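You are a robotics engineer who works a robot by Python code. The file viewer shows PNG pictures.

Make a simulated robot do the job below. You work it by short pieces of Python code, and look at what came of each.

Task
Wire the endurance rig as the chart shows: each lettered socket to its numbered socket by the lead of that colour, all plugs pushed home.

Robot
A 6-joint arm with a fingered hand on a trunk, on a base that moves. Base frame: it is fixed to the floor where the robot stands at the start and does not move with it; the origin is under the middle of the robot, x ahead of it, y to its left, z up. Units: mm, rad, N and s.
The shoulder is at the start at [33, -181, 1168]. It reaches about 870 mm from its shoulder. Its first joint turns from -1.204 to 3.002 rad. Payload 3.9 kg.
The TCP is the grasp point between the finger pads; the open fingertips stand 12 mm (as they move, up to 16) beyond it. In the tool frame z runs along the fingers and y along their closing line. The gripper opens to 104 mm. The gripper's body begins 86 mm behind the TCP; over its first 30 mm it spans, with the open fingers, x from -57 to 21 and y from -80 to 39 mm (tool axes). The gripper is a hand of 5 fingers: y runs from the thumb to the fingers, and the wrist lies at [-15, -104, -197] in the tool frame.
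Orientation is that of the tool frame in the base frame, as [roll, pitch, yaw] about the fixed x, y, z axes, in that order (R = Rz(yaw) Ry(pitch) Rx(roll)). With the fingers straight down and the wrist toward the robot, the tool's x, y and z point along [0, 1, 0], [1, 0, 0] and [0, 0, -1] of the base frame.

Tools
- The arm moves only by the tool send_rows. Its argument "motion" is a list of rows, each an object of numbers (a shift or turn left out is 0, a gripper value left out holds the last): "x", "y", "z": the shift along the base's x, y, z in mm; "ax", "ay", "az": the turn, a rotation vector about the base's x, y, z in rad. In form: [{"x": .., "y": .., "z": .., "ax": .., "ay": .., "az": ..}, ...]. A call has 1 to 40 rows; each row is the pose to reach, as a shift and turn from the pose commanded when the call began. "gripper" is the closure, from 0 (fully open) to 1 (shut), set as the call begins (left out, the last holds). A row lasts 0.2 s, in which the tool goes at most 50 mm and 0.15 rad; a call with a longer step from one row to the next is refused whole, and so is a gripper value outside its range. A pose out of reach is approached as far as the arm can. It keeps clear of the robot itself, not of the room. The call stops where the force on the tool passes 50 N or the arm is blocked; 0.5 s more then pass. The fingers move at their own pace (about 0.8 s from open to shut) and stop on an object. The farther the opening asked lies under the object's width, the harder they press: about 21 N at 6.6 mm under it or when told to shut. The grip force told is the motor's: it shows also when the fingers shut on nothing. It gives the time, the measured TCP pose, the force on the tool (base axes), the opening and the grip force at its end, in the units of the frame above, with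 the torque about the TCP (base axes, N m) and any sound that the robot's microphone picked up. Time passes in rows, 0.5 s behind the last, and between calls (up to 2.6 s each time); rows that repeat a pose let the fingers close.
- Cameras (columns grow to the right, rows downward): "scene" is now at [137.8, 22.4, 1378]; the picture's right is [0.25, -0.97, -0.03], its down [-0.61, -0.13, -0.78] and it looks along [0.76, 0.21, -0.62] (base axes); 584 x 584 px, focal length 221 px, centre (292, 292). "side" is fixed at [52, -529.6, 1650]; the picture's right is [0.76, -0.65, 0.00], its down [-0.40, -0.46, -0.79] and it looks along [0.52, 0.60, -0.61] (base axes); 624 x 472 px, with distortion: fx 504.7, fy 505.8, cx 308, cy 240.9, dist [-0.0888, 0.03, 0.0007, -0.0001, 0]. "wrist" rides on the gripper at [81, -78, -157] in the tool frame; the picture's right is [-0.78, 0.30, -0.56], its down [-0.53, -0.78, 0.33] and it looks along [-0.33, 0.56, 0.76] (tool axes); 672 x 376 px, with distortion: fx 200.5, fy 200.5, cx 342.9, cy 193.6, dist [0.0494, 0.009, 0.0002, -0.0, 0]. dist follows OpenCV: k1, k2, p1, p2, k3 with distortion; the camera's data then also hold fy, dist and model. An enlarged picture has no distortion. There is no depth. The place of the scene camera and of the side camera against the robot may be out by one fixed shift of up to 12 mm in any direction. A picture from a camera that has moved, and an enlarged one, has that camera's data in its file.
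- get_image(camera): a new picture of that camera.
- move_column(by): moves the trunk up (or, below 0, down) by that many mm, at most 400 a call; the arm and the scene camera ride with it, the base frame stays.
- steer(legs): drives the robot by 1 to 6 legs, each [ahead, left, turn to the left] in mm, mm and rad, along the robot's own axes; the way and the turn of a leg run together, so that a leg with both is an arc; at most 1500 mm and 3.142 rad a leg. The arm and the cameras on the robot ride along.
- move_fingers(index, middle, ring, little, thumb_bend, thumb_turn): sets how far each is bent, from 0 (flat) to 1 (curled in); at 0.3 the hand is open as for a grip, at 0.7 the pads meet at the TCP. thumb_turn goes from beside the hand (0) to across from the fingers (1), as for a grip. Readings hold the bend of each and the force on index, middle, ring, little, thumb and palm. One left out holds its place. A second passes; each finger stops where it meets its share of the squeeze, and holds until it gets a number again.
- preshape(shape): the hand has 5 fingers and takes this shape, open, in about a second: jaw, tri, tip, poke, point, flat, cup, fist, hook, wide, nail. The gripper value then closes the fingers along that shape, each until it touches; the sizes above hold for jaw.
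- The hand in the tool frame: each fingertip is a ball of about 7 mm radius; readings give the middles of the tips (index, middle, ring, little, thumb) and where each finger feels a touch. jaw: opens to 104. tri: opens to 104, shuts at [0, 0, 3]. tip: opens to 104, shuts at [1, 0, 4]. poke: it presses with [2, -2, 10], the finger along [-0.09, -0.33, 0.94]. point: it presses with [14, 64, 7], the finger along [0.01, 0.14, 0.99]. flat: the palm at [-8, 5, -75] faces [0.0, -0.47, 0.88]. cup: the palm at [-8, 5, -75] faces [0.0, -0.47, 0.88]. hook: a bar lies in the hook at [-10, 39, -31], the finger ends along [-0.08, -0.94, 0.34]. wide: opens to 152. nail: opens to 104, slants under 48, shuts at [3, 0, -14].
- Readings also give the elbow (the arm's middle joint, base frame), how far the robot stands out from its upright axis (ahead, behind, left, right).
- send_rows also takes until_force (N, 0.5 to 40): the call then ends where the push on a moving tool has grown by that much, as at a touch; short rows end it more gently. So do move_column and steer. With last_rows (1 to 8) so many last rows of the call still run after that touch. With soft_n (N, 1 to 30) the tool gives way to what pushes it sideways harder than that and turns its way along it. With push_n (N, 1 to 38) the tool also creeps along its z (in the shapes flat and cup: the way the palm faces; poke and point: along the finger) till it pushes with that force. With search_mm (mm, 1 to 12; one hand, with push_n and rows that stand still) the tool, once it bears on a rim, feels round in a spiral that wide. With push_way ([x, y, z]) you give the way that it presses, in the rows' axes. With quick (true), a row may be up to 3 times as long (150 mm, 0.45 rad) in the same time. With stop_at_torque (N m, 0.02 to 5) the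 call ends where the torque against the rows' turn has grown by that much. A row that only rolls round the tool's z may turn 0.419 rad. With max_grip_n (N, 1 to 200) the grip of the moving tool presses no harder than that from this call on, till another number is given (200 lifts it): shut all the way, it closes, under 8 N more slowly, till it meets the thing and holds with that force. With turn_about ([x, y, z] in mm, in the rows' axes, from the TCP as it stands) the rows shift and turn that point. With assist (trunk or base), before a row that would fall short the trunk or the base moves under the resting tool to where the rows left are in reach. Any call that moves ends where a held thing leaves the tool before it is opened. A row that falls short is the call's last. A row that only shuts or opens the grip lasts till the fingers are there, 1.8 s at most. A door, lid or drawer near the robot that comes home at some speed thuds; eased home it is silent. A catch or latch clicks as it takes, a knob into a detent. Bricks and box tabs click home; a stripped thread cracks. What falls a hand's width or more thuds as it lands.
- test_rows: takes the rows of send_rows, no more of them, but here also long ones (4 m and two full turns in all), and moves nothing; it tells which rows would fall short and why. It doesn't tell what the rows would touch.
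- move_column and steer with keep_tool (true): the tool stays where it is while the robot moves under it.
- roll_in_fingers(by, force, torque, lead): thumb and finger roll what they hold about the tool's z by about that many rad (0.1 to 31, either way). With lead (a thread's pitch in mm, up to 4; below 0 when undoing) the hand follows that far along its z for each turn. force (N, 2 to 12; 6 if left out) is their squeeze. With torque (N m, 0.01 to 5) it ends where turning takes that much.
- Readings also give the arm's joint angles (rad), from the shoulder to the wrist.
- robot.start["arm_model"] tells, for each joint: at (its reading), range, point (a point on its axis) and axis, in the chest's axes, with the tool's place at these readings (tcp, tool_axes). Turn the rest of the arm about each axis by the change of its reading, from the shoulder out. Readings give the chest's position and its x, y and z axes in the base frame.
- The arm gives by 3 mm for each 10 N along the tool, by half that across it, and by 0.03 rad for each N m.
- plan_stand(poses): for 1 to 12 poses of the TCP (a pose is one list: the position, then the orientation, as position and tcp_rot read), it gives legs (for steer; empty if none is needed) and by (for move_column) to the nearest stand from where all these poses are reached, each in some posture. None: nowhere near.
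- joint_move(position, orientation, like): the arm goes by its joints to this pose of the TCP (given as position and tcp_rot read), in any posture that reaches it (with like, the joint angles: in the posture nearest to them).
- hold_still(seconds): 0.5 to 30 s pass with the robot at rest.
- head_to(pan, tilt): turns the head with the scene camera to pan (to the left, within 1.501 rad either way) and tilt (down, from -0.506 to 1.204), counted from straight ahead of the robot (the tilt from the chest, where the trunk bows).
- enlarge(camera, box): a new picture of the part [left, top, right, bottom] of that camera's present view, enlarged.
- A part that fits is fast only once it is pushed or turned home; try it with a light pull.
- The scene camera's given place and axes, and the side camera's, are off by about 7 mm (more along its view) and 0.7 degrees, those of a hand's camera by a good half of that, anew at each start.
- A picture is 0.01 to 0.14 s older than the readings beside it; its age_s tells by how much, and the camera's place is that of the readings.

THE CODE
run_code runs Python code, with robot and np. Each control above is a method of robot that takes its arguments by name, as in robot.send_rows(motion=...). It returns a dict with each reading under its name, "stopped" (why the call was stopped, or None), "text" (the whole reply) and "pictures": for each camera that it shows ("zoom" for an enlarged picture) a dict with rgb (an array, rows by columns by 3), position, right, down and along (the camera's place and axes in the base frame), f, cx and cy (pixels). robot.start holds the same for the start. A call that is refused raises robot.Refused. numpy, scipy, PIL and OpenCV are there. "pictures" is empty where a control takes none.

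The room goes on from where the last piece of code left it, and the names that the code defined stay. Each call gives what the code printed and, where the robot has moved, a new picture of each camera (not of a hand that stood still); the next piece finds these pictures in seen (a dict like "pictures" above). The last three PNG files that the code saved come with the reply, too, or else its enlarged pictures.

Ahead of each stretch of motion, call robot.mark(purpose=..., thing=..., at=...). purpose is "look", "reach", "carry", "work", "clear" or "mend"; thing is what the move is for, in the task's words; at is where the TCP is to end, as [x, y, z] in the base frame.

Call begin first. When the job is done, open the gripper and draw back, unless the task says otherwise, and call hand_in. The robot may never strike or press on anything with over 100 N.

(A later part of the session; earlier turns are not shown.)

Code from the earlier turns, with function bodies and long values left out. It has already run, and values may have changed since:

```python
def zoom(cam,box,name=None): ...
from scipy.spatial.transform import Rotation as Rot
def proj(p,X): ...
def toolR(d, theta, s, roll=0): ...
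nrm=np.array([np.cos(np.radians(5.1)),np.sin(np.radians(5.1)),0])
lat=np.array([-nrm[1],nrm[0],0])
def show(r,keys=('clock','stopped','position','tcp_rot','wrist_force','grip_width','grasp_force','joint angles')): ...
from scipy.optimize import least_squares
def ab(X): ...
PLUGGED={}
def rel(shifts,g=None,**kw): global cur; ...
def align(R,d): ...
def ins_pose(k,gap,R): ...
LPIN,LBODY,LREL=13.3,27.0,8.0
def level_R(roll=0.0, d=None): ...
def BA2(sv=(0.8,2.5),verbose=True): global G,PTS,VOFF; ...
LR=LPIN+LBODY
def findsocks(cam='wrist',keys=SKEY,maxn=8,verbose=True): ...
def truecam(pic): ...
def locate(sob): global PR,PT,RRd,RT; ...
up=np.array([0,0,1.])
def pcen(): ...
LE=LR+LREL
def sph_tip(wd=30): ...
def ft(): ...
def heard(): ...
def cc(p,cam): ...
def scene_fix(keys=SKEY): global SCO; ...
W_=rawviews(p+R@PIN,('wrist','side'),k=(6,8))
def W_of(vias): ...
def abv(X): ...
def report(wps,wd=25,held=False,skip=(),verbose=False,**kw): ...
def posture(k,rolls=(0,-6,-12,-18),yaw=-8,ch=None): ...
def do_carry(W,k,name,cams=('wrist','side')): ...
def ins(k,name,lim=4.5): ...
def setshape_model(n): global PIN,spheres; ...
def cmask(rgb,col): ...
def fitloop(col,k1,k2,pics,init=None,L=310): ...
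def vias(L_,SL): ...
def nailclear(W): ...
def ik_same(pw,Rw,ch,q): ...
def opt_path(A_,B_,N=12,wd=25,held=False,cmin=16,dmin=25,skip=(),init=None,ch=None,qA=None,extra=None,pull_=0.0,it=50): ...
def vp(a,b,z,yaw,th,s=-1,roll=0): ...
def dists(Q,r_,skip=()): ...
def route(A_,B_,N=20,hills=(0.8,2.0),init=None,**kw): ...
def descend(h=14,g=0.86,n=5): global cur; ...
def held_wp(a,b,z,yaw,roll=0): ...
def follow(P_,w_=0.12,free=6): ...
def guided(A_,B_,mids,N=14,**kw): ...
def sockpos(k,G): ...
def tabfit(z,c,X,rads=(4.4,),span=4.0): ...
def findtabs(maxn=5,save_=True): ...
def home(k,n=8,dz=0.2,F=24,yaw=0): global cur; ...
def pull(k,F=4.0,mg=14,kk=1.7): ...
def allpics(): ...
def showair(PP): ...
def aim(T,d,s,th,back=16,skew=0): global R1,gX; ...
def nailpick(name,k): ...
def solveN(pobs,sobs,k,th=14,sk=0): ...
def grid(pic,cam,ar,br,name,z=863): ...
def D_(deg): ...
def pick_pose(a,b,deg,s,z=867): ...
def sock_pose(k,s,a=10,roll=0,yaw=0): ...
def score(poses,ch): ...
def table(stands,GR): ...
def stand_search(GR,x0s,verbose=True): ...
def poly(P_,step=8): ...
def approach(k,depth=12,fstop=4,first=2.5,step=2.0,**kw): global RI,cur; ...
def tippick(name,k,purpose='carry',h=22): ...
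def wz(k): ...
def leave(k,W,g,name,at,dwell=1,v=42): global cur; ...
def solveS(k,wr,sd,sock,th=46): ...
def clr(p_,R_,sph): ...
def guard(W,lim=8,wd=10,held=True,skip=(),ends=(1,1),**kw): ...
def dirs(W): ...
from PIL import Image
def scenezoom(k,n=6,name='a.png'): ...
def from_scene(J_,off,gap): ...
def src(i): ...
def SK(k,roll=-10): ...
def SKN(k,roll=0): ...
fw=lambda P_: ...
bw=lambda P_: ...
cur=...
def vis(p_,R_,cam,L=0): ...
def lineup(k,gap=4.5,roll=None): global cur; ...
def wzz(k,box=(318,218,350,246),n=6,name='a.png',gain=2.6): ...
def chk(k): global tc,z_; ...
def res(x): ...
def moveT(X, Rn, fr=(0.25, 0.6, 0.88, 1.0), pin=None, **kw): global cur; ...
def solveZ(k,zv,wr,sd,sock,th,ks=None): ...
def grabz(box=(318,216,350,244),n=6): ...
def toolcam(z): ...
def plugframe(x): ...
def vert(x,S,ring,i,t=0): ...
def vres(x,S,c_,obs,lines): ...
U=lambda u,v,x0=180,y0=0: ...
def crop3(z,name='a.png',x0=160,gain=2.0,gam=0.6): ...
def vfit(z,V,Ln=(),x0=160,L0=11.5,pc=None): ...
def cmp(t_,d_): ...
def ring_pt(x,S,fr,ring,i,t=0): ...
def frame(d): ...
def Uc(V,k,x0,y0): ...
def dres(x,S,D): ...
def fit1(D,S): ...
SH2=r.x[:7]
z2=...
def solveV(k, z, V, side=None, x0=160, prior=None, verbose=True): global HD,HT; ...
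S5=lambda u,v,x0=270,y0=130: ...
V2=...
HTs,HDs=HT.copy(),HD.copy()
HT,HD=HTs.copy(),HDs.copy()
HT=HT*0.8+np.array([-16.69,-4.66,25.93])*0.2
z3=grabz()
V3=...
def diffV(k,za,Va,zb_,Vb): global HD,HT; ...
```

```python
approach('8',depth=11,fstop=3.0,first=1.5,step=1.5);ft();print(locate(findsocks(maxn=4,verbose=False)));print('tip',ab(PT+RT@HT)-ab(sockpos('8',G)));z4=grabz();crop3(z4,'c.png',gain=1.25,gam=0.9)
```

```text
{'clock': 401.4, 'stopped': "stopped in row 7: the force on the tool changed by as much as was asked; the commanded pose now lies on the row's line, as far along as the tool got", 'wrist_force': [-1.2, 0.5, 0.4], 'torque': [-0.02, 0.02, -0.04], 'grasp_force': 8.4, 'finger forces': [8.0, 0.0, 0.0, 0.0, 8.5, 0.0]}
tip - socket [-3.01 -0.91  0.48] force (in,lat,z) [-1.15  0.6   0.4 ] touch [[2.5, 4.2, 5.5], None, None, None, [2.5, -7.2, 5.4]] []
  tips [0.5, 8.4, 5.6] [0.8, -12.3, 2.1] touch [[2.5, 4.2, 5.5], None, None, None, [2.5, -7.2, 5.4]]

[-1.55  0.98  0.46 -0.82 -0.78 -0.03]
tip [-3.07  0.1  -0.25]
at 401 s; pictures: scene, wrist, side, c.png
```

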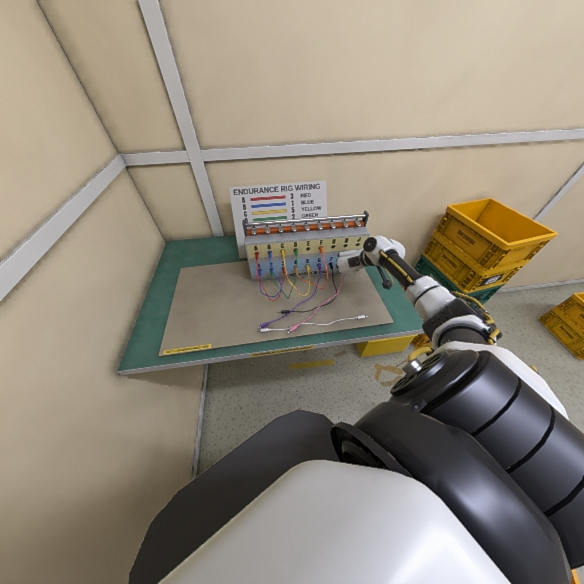

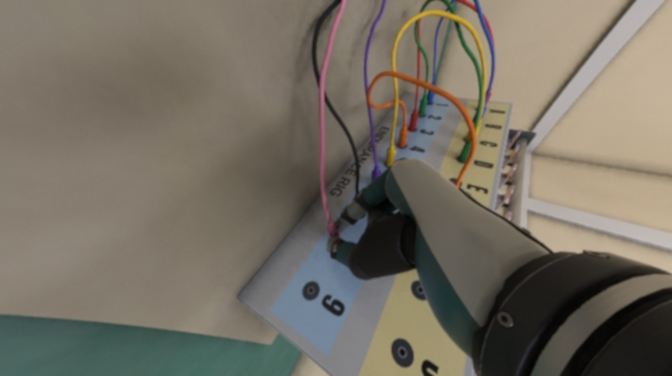

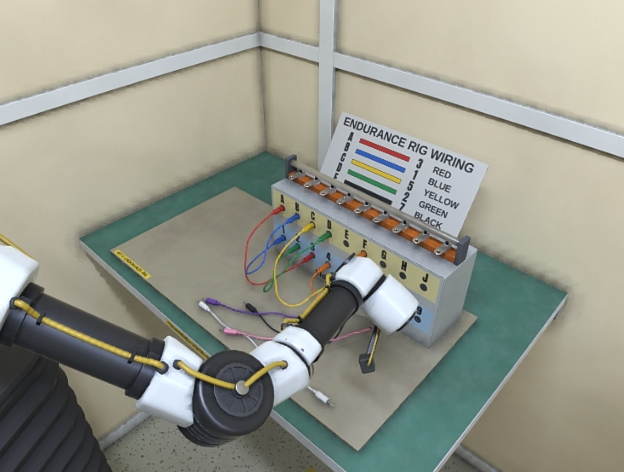

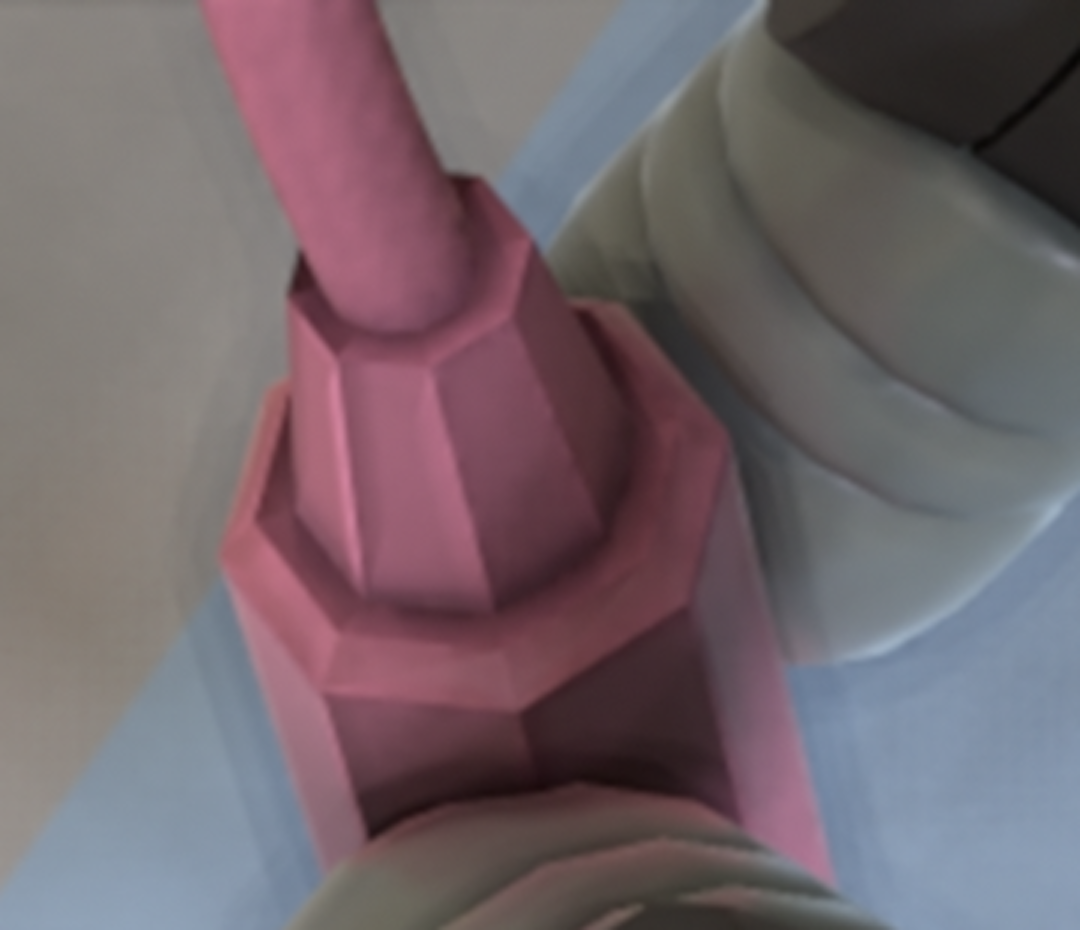

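```python
V4={'A0':(221,555),'A1':(324,693),'A2':(521,711),'A3':(691,607),'A4':(731,440),'A5':(622,304),'A7':(273,386),'B0':(289,294),'B1':(337,358),'B2':(432,369),'B3':(515,322),'B4':(533,241),'B5':(480,177),'C0':(297,505),'C1':(364,596),'C2':(494,612),'C3':(606,541),'C4':(637,425),'L0':(326,871),'L1':(368,835),'L3':(750,820),'L4':(835,884)}
V4['L3']=(741,820)
e=diffV('8',z3,V3,z4,V4)
for z_,V_ in ((z2,V2),(z3,V3),(z4,V4)):
    print(np.mean([np.linalg.norm(np.subtract(V_[a],V_[b])) for a,b in (('A0','A4'),('A1','A5'),('A3','A7'))]).round(1),np.mean([np.linalg.norm(np.subtract(V_[a],V_[b])) for a,b in (('B0','B4'),('B1','B5'))]).round(1))
print('fingers',(abv(PT+np.array(cur['fingertips'])[[0,4]]@RT.T)-ab(sockpos('8',G))).round(1).tolist())
```

```text
HT [-15.96  -4.15  26.77] theta 47.8 skew -3.6 pinch from tip 28.3 above 1.9 change [0.2 0.2 0.2]
tip - socket [-3.05  0.25 -0.54] yaw 0.1 pitch -0.1
HT [-16.52  -4.68  26.21] theta 45.4 skew -5.1 pinch from tip 28.2 above 2.3 change [-0.4 -0.3 -0.4]
tip - socket [-3.04 -0.11  0.35] yaw -0.8 pitch 2.6
=> tip - socket [-3.06 -0.26  0.64] yaw -0.8 pitch 2.6
502.9 246.2
499.0 242.8
495.2 240.2
fingers [[24.4, 11.2, -0.8], [25.9, -8.7, 5.7]]
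at 401 s; pictures: none, as the robot has not moved
```

```python
rel([nrm*1.2*i+up*0.08*i for i in range(1,6)],until_force=3.2);ft();print(heard())
print(locate(findsocks(maxn=4,verbose=False)));print('tip',ab(PT+RT@HT)-ab(sockpos('8',G)),'fingers',(abv(PT+np.array(cur['fingertips'])[[0,4]]@RT.T)-ab(sockpos('8',G))).round(1).tolist());z5=grabz();crop3(z5,'c.png',gain=1.25,gam=0.9)
```

```text
{'clock': 402.9, 'stopped': "stopped in row 5: the force on the tool changed by as much as was asked; the commanded pose now lies on the row's line, as far along as the tool got", 'position': [635.8, -105.9, 925.2], 'wrist_force': [0.1, -1.9, 2.6], 'torque': [-0.02, -0.03, -0.11], 'grip_width': 5.0, 'grasp_force': 13.1, 'finger forces': [8.3, 0.0, 0.1, 0.0, 11.6, 0.0]}
  tips [12.4, 1.8, 2.2] [-3.2, -8.2, 1.4] touch [[11.3, -1.7, 2.7], None, None, None, [-0.4, -8.6, 8.3]]
[]

[-2.44 -0.54  1.58 -0.88 -1.09 -0.74]
tip [-3.75  0.15  1.45] fingers [[33.8, 3.2, -4.9], [23.3, -3.4, 8.9]]
at 403 s; pictures: scene, wrist, side, c.png
```

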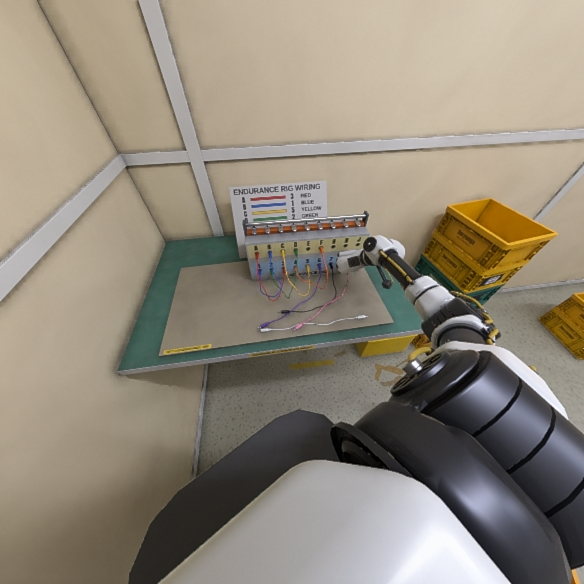

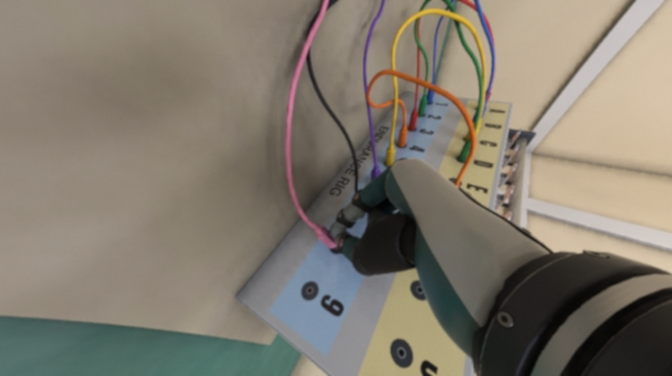

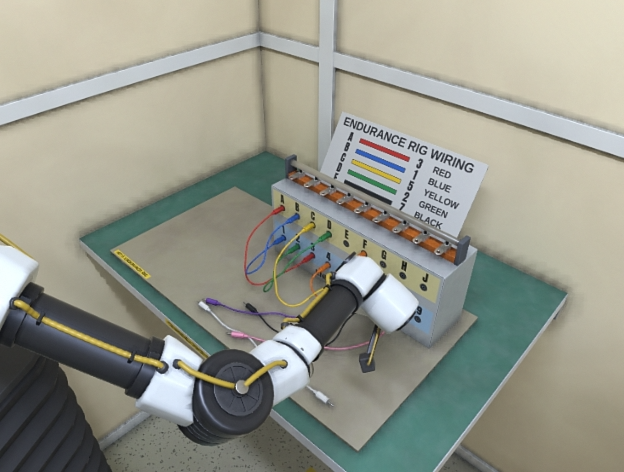

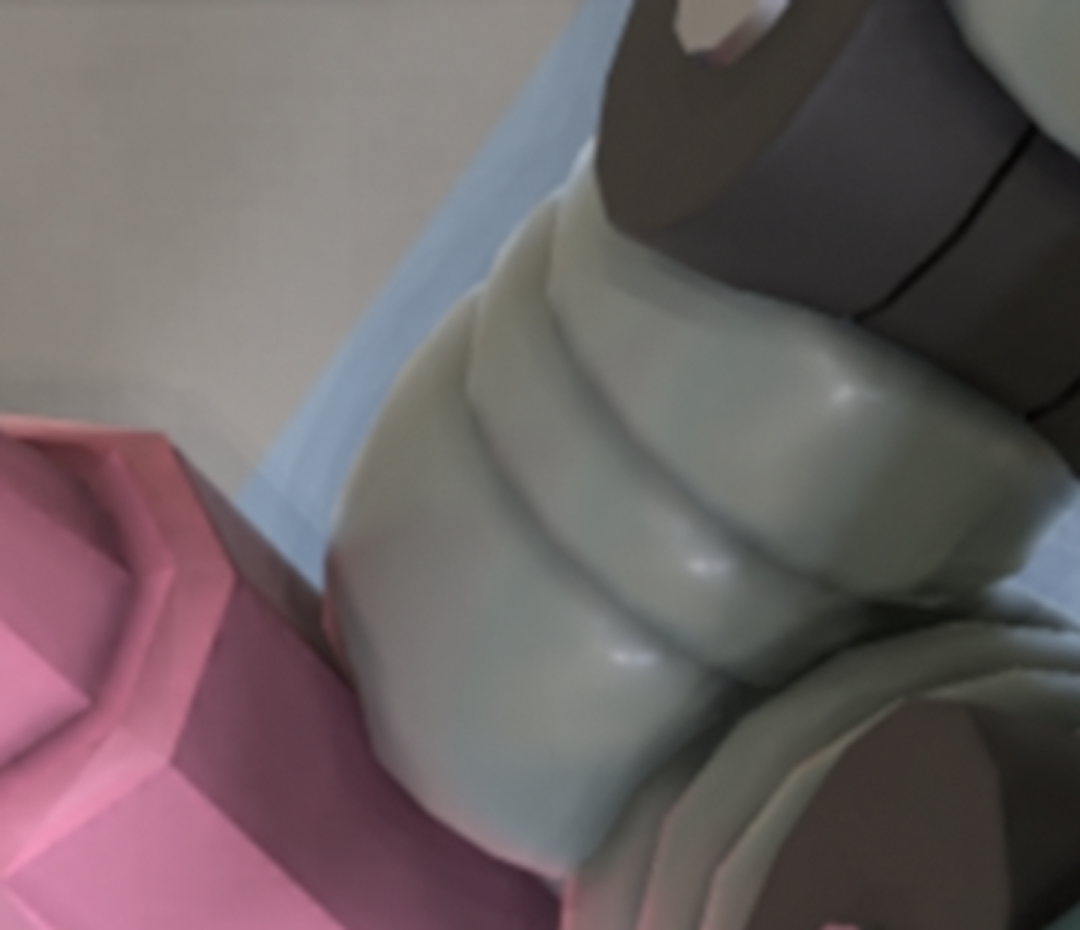

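```python
zw5=zoom('wrist',[285,205,385,275],'a.png');tc=truecam(zw5);s_=sockpos('8',G)
print(proj(tc,[s_-nrm*a for a in (0,13,27,38,47)]).round().tolist(),proj(tc,[s_-(nrm*0.9+up*0.44)*a for a in (0,13,27,38,47)]).round().tolist())
z6=grabz(box=(304,222,344,258));crop3(z6,'c.png',x0=60,gain=1.25,gam=0.9)
zn=zoom('scene',[305,245,370,310],'b.png')
```

```text
[[345.0, 224.0], [338.0, 192.0], [329.0, 154.0], [321.0, 121.0], [314.0, 92.0]] [[345.0, 224.0], [313.0, 183.0], [275.0, 135.0], [243.0, 95.0], [216.0, 60.0]]
at 403 s; pictures: a.png, c.png, b.png
```

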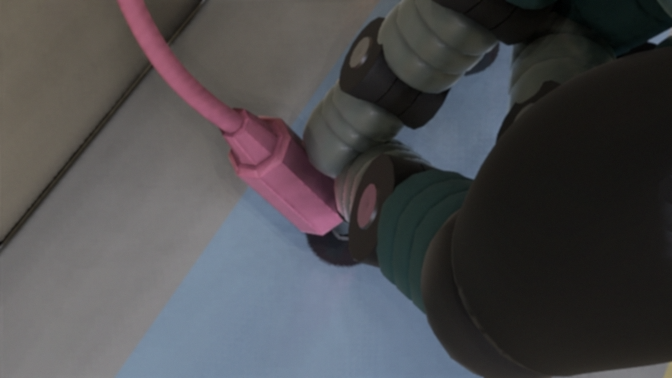

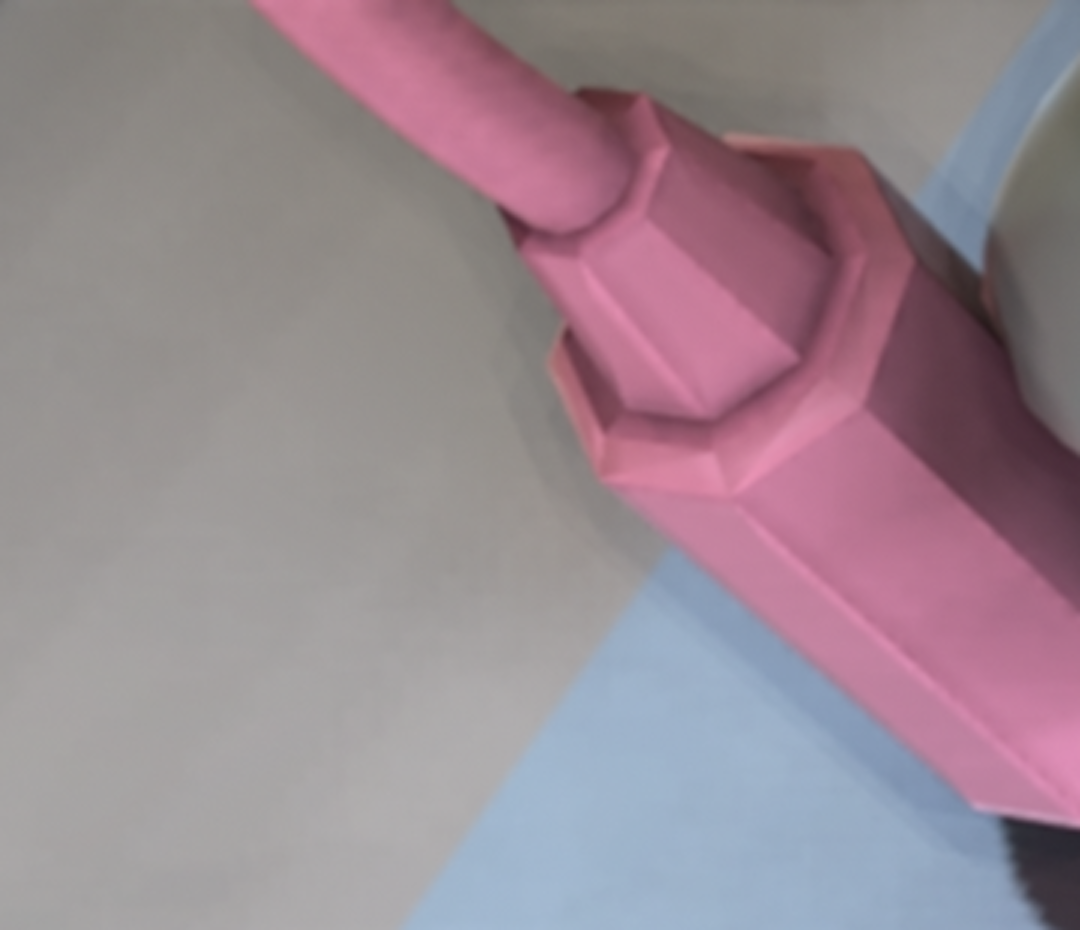

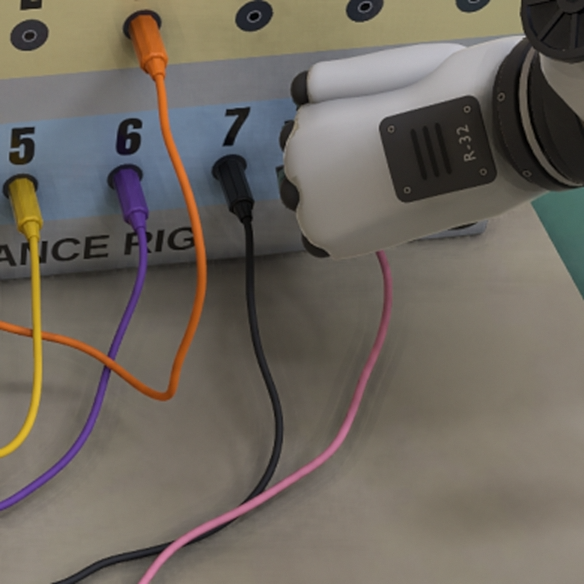

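```python
V6={'A0':(549,365),'A1':(603,483),'A2':(735,497),'A3':(866,407),'A4':(916,262),'A5':(861,152),'A6':(727,135),'B1':(519,250),'B2':(582,259),'B3':(647,219),'B4':(669,148),'B5':(646,93),'B6':(580,88),'C1':(628,408),'C2':(712,418),'C3':(800,360),'C4':(835,257),'F1':(976,807),'L2':(1078,805),'L3':(1078,610),'L4':(1000,340)}
def fitW(z,V,x0,T0,d0,k,sx=3):
    D=dict(c=truecam(z),V=Uc(V,3,x0,0),fr=frame(d0),X=T0-d0*SH2[6],s=1.2,sa=0.5,sx=sx);c,x=fit1(D,SH2);T,d=ring_pt(x,SH2,D['fr'],'T',0)
    print('cost %.1f'%c,'tip',(ab(T)-ab(sockpos(k,G))).round(1),'yaw %.1f pitch %.1f'%(np.degrees(np.arcsin(d@lat)),np.degrees(np.arcsin(d[2]))),'at 27:',(ab(T-d*27)-ab(sockpos(k,G))).round(1));return T,d
d0=nrm*0.9+up*0.35+lat*0.25;d0/=np.linalg.norm(d0)
T8,d8=fitW(z6,V6,60,s_+nrm*2.5,d0,'8')
print(cur['text'].split('\n')[3:14])
```

```text
cost 8.9 tip [-0.6 -0.7  1.5] yaw 10.9 pitch 13.6 at 27: [25.1 -5.8 -4.8]
['wrist_force: [0.1, -1.9, 2.6]', 'torque: [-0.02, -0.03, -0.11]', 'grip_width: 5.0', 'grasp_force: 13.1', 'shape: tip', 'bend: [0.71, 1.0, 1.0, 1.0, 0.66, 1.0]', 'finger forces: [8.3, 0.0, 0.1, 0.0, 11.6, 0.0]', 'fingertips: [[12.4, 1.8, 2.2], [-9.3, -2.2, -58.6], [-24.7, -4.1, -66.5], [-36.8, -4.7, -70.1], [-3.2, -8.2, 1.4]]', 'touch: [[11.3, -1.7, 2.7], -, -, -, [-0.4, -8.6, 8.3]]', 'joint angles: [0.169, 0.96, 0.0, 1.243, 1.478, -0.843, -2.011]', 'elbow: [200.6, -203.4, 1150.7]']
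at 403 s; pictures: none, as the robot has not moved
```

```python
robot.mark(purpose='mend',thing='pink plug in socket 8 (fingers rode off)',at=(PR-up*5).tolist())
u=np.array(cur['wrist_force'])*0.2
rel([u-lat*0.5,u-lat*1.5-up*0.5],g=0.82);ft();print(heard())
print(locate(findsocks(maxn=4,verbose=False)));print('fingers',(abv(PT+np.array(cur['fingertips'])[[0,4]]@RT.T)-ab(sockpos('8',G))).round(1).tolist())
zw5=zoom('wrist',[285,205,385,275],'a.png');z7=grabz(box=(312,222,352,258));crop3(z7,'c.png',x0=120,gain=1.25,gam=0.9)
```

```text
{'clock': 404.1, 'stopped': None, 'position': [635.1, -105.5, 922.3], 'wrist_force': [-0.5, 0.5, -0.4], 'torque': [-0.01, -0.01, -0.01], 'grip_width': 17.3, 'grasp_force': 0.0, 'finger forces': [0.1, 0.0, 0.1, 0.0, 0.0, 0.1]}
  tips [0.5, 17.2, 4.2] [-0.8, -17.0, 3.0] touch None
[]

[-2.5   1.59  0.94 -0.34 -1.49  0.32]
fingers [[24.8, 18.5, -1.5], [22.6, -14.5, 7.3]]
at 404 s; pictures: scene, wrist, side, a.png, c.png
```

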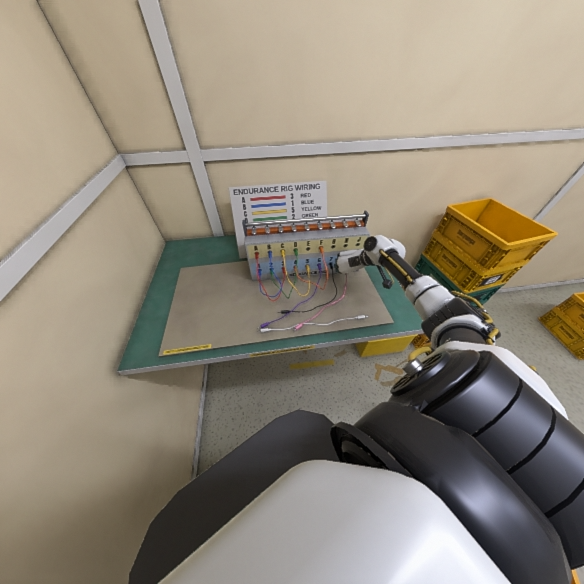

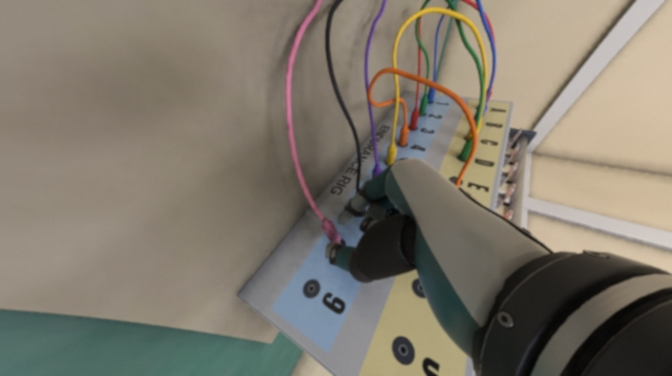

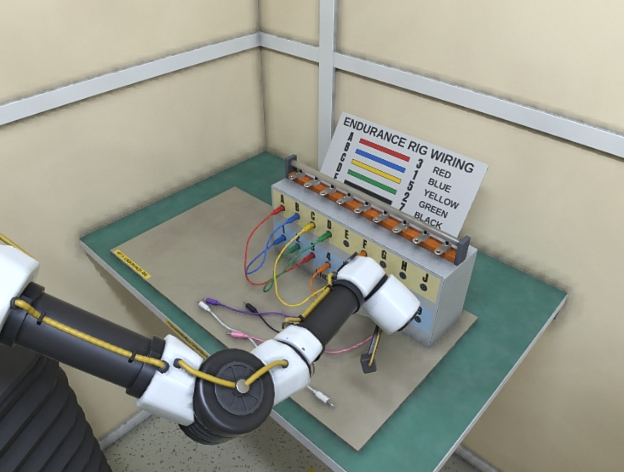

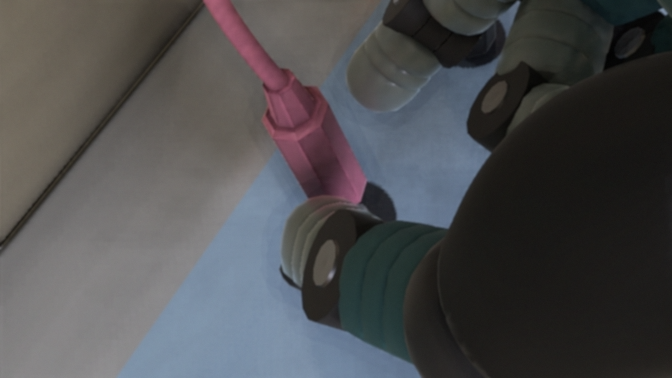

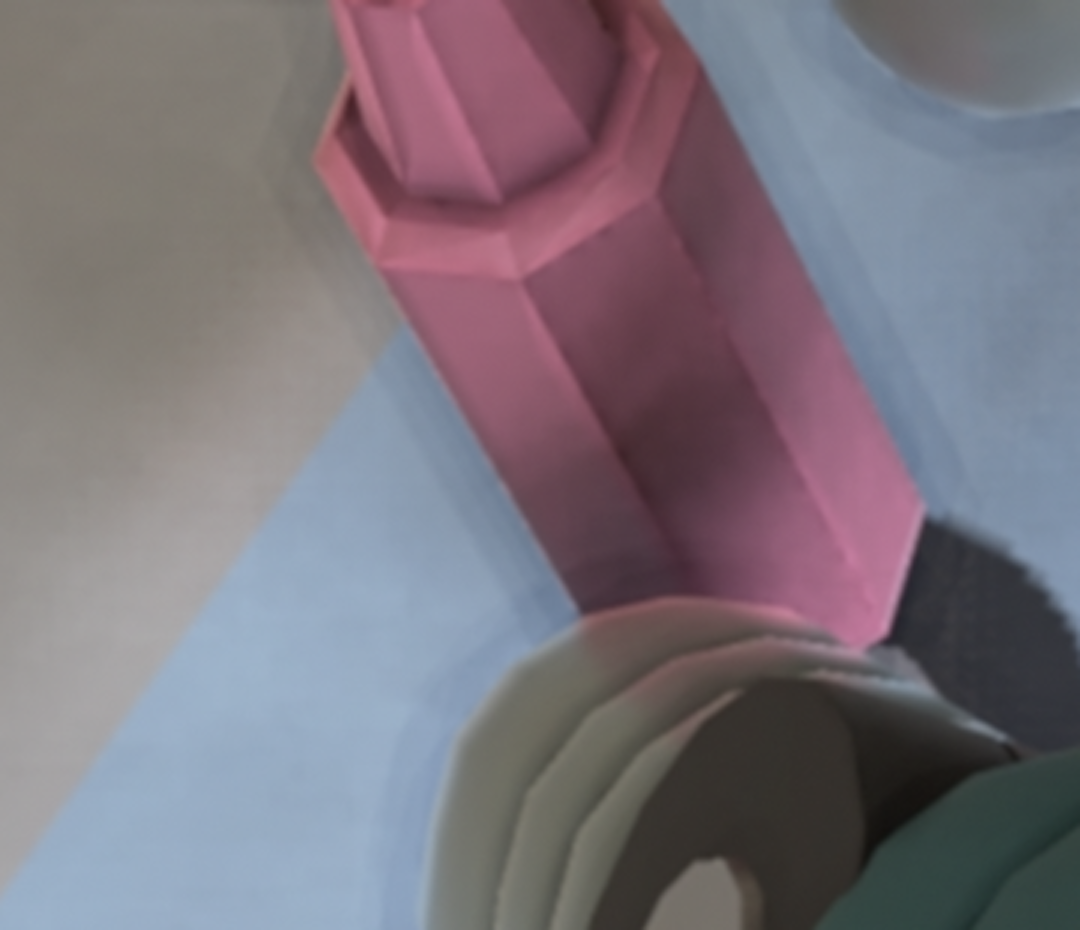

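```python
V7={'A0':(313,162),'A1':(379,266),'A2':(523,280),'A3':(657,200),'A4':(701,62),'C1':(405,192),'C2':(500,203),'C3':(592,147),'C4':(622,55),'F3':(889,637),'F4':(925,508),'L1':(582,615),'L2':(703,593)}
d0=nrm*0.98+up*0.2;d0/=np.linalg.norm(d0)
T8,d8=fitW(z7,V7,120,s_+nrm*3,d0,'8')
Cw=truecam(z7)['position'];ray=(T8-Cw)/np.linalg.norm(T8-Cw)
for t in (-2,0,2,4): print(t,(ab(T8+ray*t)-ab(s_)).round(1),(ab(T8+ray*t-d8*27)-ab(s_)).round(1))
```

```text
cost 7.1 tip [-0.7 -0.7  1.1] yaw 2.3 pitch 10.1 at 27: [25.9 -1.8 -3.6]
-2 [ 1.1 -1.3  1.7] [27.7 -2.4 -3. ]
0 [-0.7 -0.7  1.1] [25.9 -1.8 -3.6]
2 [-2.5 -0.   0.5] [24.1 -1.1 -4.2]
4 [-4.2  0.7 -0.1] [22.3 -0.4 -4.8]
at 404 s; pictures: none, as the robot has not moved
```

```python
T8=T8+ray*2;pc_=np.array([0.8,-0.6,3.6])
Rg=toolR(d8,np.radians(45),-1,np.radians(-7));Xg=T8-d8*27.8-up*0.7;print((ab(Xg)-ab(s_)).round(1),clr(Xg-Rg@pc_,Rg,sph_tip(19)))
moveT(Xg,Rg,fr=(0.35,0.8,1.0),pin=pc_)
print(locate(findsocks(maxn=4,verbose=False)));print('fingers',(abv(PT+np.array(cur['fingertips'])[[0,4]]@RT.T)-ab(s_)).round(1).tolist(),'pinch',(ab(PT+RT@pc_)-ab(s_)).round(1))
d_=Xg-(PT+RT@pc_);print(d_.round(1))
if np.linalg.norm(d_)<2.5:
    rel([d_]*5,g=1.0,max_grip_n=12);ft();print(heard());locate(findsocks(maxn=4,verbose=False));print('fingers',(abv(PT+np.array(cur['fingertips'])[[0,4]]@RT.T)-ab(s_)).round(1).tolist())
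z8=grabz();crop3(z8,'c.png',gain=1.25,gam=0.9)
```

```text
[24.9 -1.1 -5.1] {'rig': (18.0, 'ttip'), 'rail': (40.0, 'ttip'), 'mat': (45.2, 'itip'), 'plugs': (12.8, 'idip'), 'cords': (13.6, 'ipip')}
{'clock': 405.6, 'stopped': None, 'position': [634.3, -107.9, 915.4], 'wrist_force': [-0.6, -0.1, 0.4], 'grip_width': 17.4, 'finger forces': [0.1, 0.0, 0.0, 0.0, 0.0, 0.1]}
  tips [0.5, 17.2, 4.2] [-0.8, -17.0, 3.0] touch None

[-1.2   0.82  0.31 -0.35 -0.64 -0.24]
fingers [[24.5, 16.0, -7.2], [24.1, -17.7, -1.1]] pinch [24.8 -1.7 -4.8]
[-0.1  0.6 -0.2]
{'clock': 407.6, 'stopped': None, 'position': [634.1, -108.2, 916.8], 'wrist_force': [0.1, -0.3, 0.0], 'torque': [0.01, 0.01, 0.0], 'grip_width': 10.6, 'grasp_force': 11.3, 'finger forces': [10.2, 0.0, 0.1, 0.0, 10.4, 0.1]}
  tips [2.7, 11.2, 3.6] [0.1, -10.2, 1.5] touch [[2.0, 6.8, 3.2], None, None, None, [-0.6, -5.0, 3.0]]
[]

fingers [[26.1, 10.7, -7.8], [25.9, -10.1, -1.8]]
at 408 s; pictures: scene, wrist, side, c.png
```

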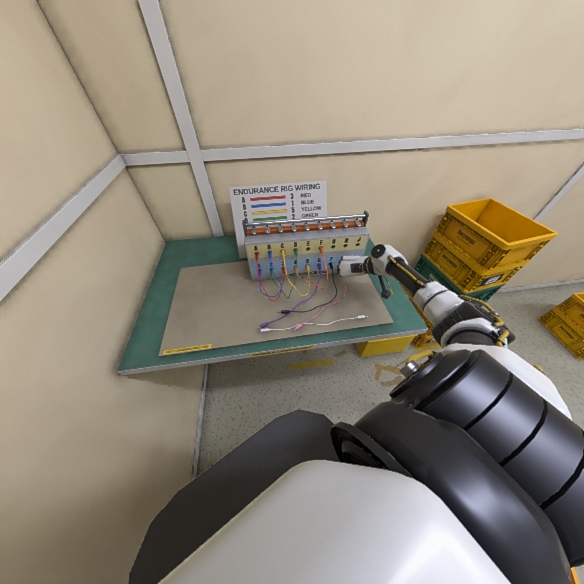

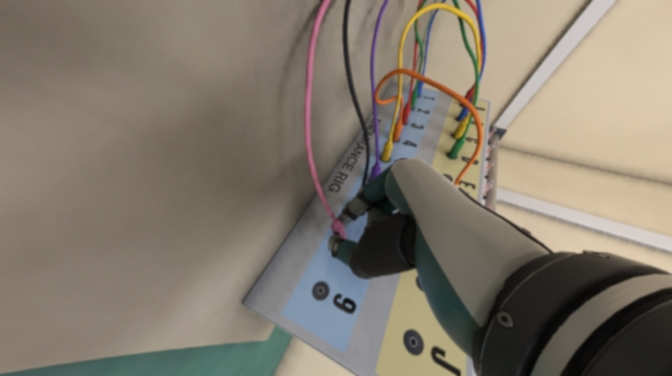

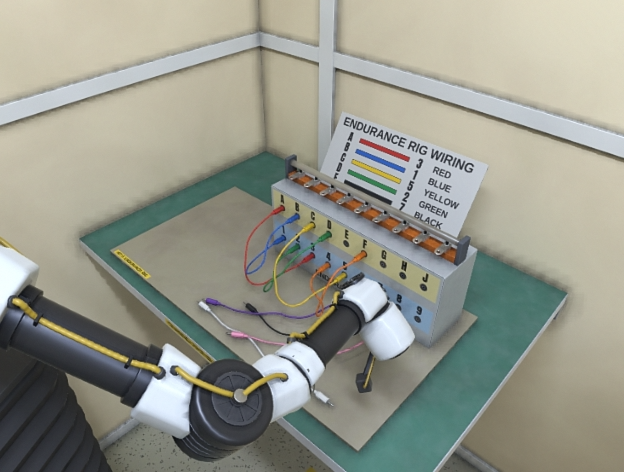

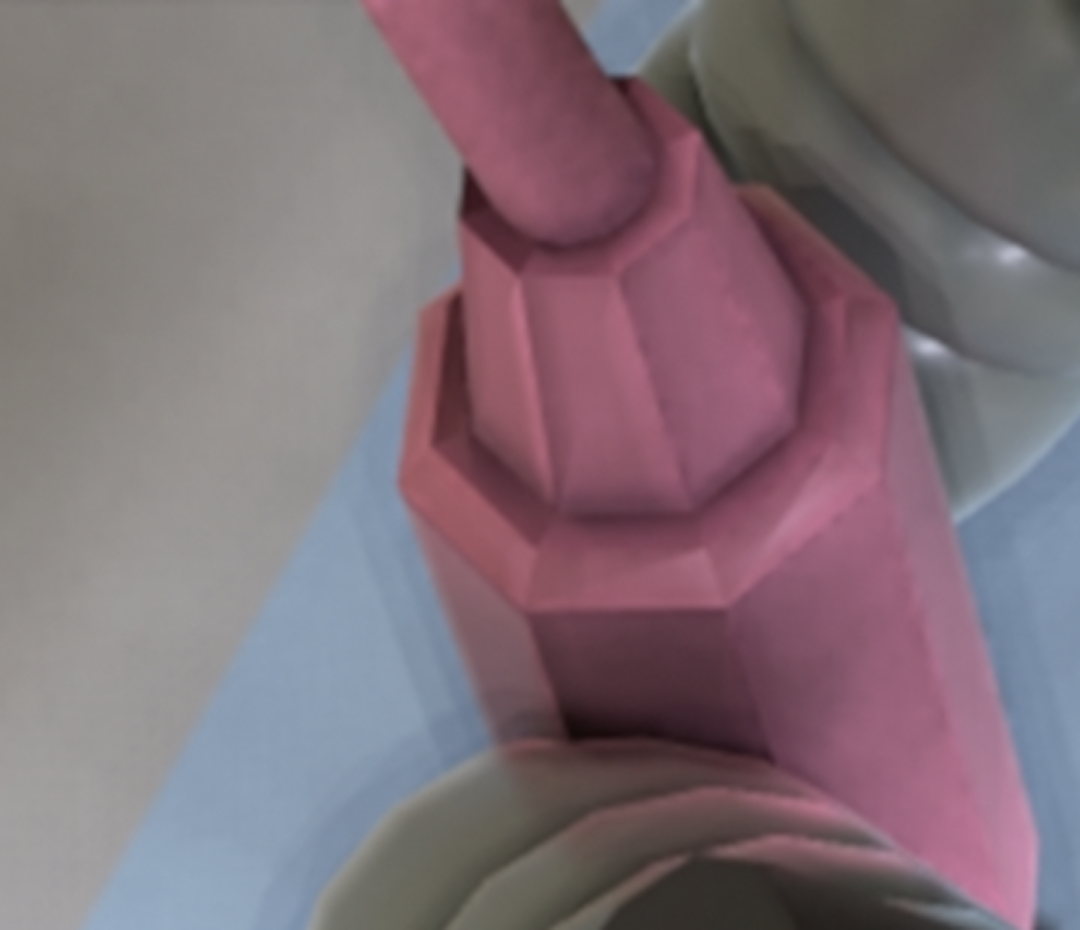

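```python
V8={'A0':(398,487),'A1':(529,613),'A2':(728,610),'A3':(886,480),'A4':(897,305),'A5':(765,186),'A7':(421,316),'B0':(461,214),'B1':(518,277),'B2':(614,275),'B3':(692,215),'B4':(697,137),'B5':(637,78),'C0':(472,430),'C1':(557,513),'C2':(694,512),'C3':(798,425),'C4':(807,315),'L0':(498,747),'L1':(568,737),'L2':(775,762),'F4':(1039,840)}
T8,d8=fitW(z8,V8,160,T8,d8,'8',sx=1.0)
HT=RT.T@(T8-PT);HD=RT.T@d8;q=pcen()-HT;print('theta %.1f'%np.degrees(np.arctan2(HD[2],-HD[0])),'pinch from tip %.1f above %.1f'%(-q@HD,q@np.array([-HD[2],0,HD[0]])))
e=ab(T8)-ab(s_)
if abs(e[1])<1.3 and abs(e[2])<1.5 and e[0]<0:
    robot.mark(purpose='work',thing='pink plug into socket 8',at=ins_pose('8',-13.3,align(RT,nrm)).tolist())
    RI=align(RT,nrm);a=Rot.from_matrix(RI@RT.T).as_rotvec();rows=[];T1=s_+nrm*(-e[0]+0.3)+(T8-s_-nrm*(-e[0]))*0.4
    for f,adv in ((0.3,0),(0.7,0),(1,0),(1,1.2),(1,2.6),(1,4.0),(1,5.4)):
        d=T8+(T1-T8)*f+nrm*adv-Rot.from_rotvec(a*f).as_matrix()@RT@HT-PT;rows.append(dict(x=float(d[0]),y=float(d[1]),z=float(d[2]),ax=float(a[0]*f),ay=float(a[1]*f),az=float(a[2]*f)))
    cur=robot.send_rows(motion=rows,until_force=5);show(cur,('clock','stopped','wrist_force','torque','grasp_force','finger forces'));ft();print(heard())
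    locate(findsocks(maxn=4,verbose=False));print('tip',ab(PT+RT@HT)-ab(s_),'fingers',(abv(PT+np.array(cur['fingertips'])[[0,4]]@RT.T)-ab(s_)).round(1).tolist())
    z9=grabz();crop3(z9,'c.png',gain=1.25,gam=0.9)
```

```text
cost 21.0 tip [ 0.4 -0.3  0.7] yaw -0.1 pitch 10.6 at 27: [26.9 -0.3 -4.3]
theta 44.6 pinch from tip 25.7 above -0.5
at 408 s; pictures: none, as the robot has not moved
```

```python
SH2[:3]*=1.018
Cw=truecam(z8)['position'];ray=(T8-Cw)/np.linalg.norm(T8-Cw);T8=T8+ray*2.7;HT=RT.T@(T8-PT);e=ab(T8)-ab(s_);print(e)
robot.mark(purpose='work',thing='pink plug into socket 8',at=ins_pose('8',-13.3,align(RT,nrm)).tolist())
RI=align(RT,nrm);a=Rot.from_matrix(RI@RT.T).as_rotvec();rows=[];T1=s_+nrm*(-e[0]+0.3)+(T8-s_-nrm*(-e[0]))*0.4
for f,adv in ((0.3,0),(0.7,0),(1,0),(1,1.2),(1,2.6),(1,4.0),(1,5.4)):
    d=T8+(T1-T8)*f+nrm*adv-Rot.from_rotvec(a*f).as_matrix()@RT@HT-PT;rows.append(dict(x=float(d[0]),y=float(d[1]),z=float(d[2]),ax=float(a[0]*f),ay=float(a[1]*f),az=float(a[2]*f)))
cur=robot.send_rows(motion=rows,until_force=5);show(cur,('clock','stopped','wrist_force','torque','grasp_force','finger forces'));ft();print(heard())
locate(findsocks(maxn=4,verbose=False));print('tip',ab(PT+RT@HT)-ab(s_),'fingers',(abv(PT+np.array(cur['fingertips'])[[0,4]]@RT.T)-ab(s_)).round(1).tolist())
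z9=grabz();crop3(z9,'c.png',gain=1.25,gam=0.9)
```

```text
[-2.12  0.59  0.3 ]
{'clock': 409.5, 'stopped': None, 'wrist_force': [-2.6, -1.0, -0.2], 'torque': [0.0, 0.03, 0.02], 'grasp_force': 12.1, 'finger forces': [11.0, 0.0, 0.0, 0.0, 11.0, 0.1]}
  tips [2.3, 11.6, 3.6] [1.2, -10.6, 2.0] touch [[2.5, 6.9, 3.2], None, None, None, [1.7, -4.8, 2.1]]
[]

tip [-6.51  0.18 -0.25] fingers [[22.4, 10.8, -2.8], [21.8, -11.0, 1.6]]
at 409 s; pictures: scene, wrist, side, c.png
```

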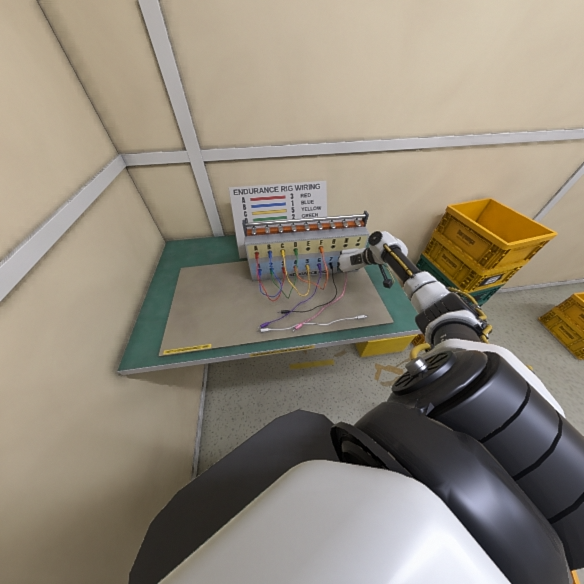

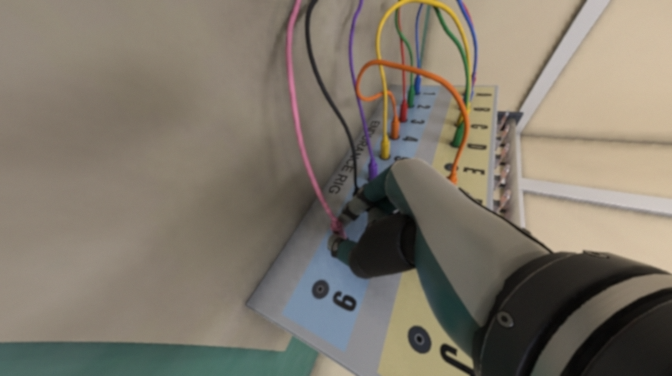

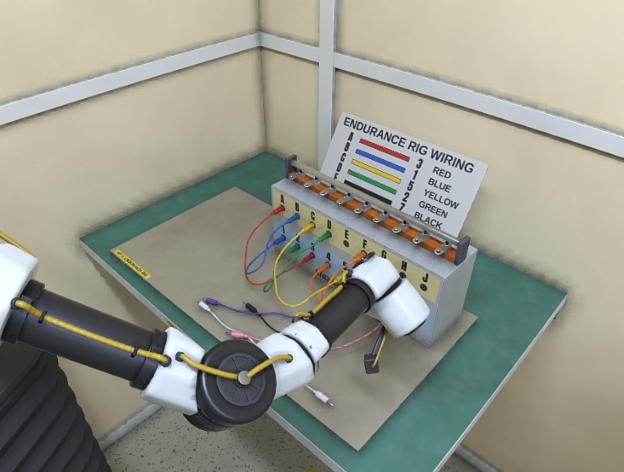

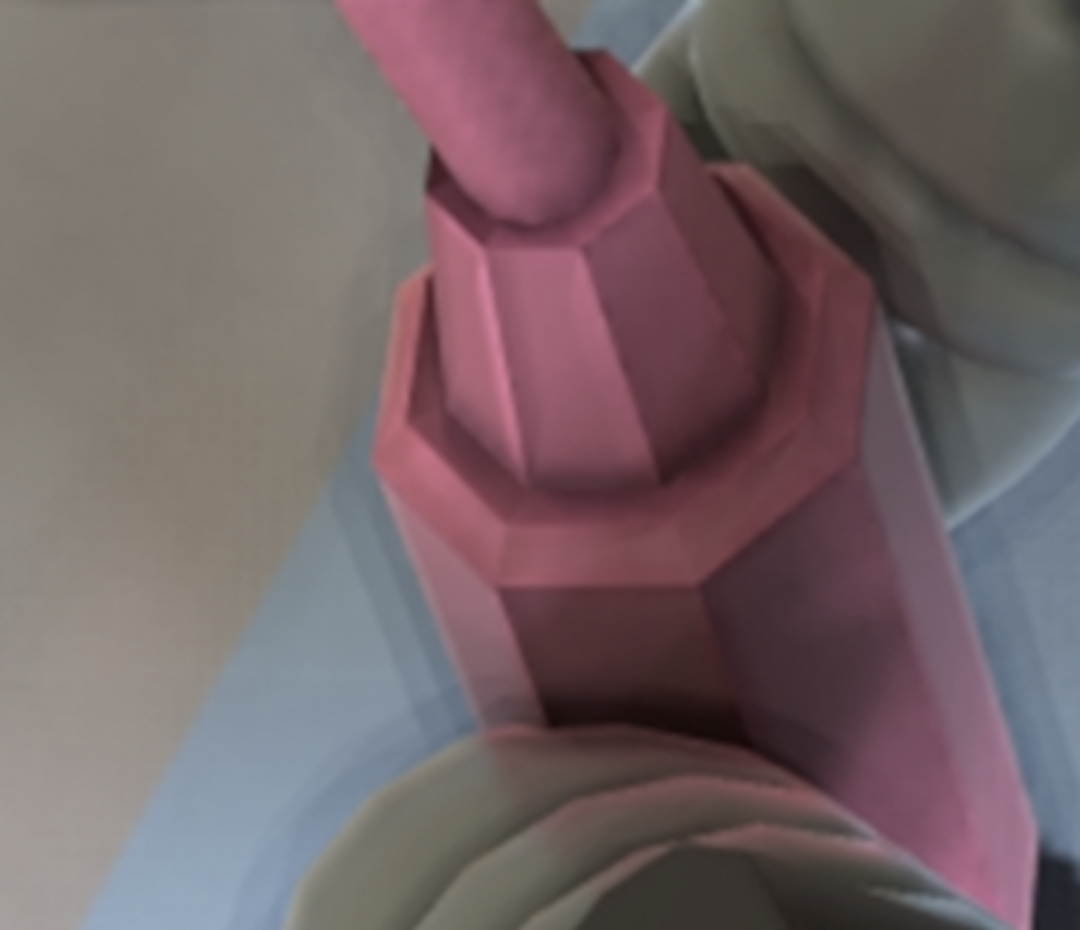

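```python
rel([nrm*2.0*i-lat*0.3 for i in range(1,12)],until_force=27,g=1.0,max_grip_n=200);print(heard());ft();chk('8')
```

```text
{'clock': 412.0, 'stopped': None, 'position': [652.1, -106.4, 922.3], 'wrist_force': [-22.6, -2.6, 3.1], 'torque': [-0.04, 0.08, 0.05], 'grip_width': 10.4, 'grasp_force': 21.1, 'finger forces': [21.4, 0.0, 0.0, 0.0, 22.4, 0.0]}
['heard: snap']
  tips [1.2, 10.8, 2.8] [4.9, -8.6, 1.8] touch [[1.1, 7.1, 3.2], None, None, None, [2.6, -3.7, 2.0]]

[-2.04 -0.51  1.61 -0.73 -0.53 -0.86]
tip [-19.8   -0.     0.13] fingers [[8.9, 9.9, -0.7], [11.4, -9.8, -0.3]]
axis at a=27,35,40,44,49 [[350.0, 66.0], [327.0, -3.0], [311.0, -52.0], [300.0, -87.0], [283.0, -136.0]]
at 412 s; pictures: scene, wrist, side, a.png
```

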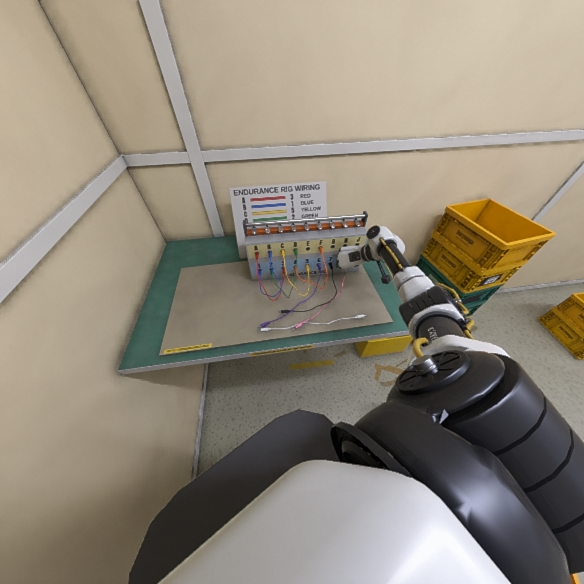

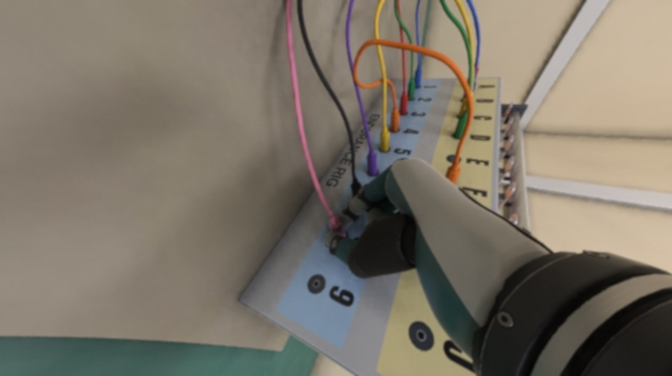

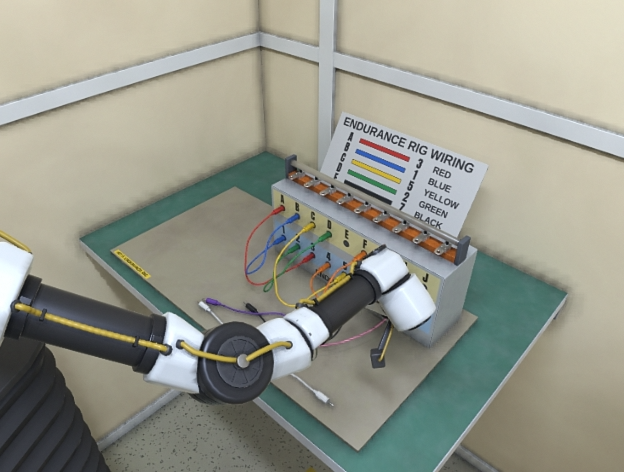

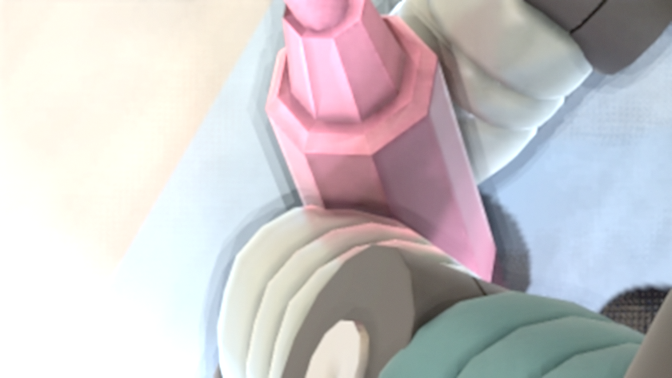

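```python
pull('8',F=3.0,kk=2.05,mg=16);PLUGGED['8']='pink';ft();scene_fix()
def topview(name='a.png',cam='scene'):
    Zs=zoom('scene',[245,262,405,345]) if cam=='scene' else zoom('side',[190,240,410,450]);grid(Zs,cam,(30,300),(-480,60),name);im=Image.open(name);im.resize((im.width//2,im.height//2),Image.LANCZOS).save(name);return Zs
Zs=topview();zw=zoom('side',[295,372,355,418],'b.png')
```

```text
{'clock': 412.9, 'stopped': None, 'position': [649.5, -106.6, 922.6], 'wrist_force': [-0.8, -1.7, 1.2], 'torque': [0.01, 0.04, 0.02], 'grip_width': 10.2, 'grasp_force': 16.4, 'finger forces': [14.8, 0.0, 0.1, 0.0, 15.7, 0.0]}
pull force -0.9 []
  tips [2.0, 10.9, 3.9] [2.6, -10.3, 1.9] touch [[0.6, 7.1, 3.8], None, None, None, [1.7, -5.1, 1.9]]

scene shift [-0.03  0.58] ['E', 'G', 'H', 'J', '9'] 4.0
at 413 s; pictures: scene, wrist, side, a.png, b.png
```

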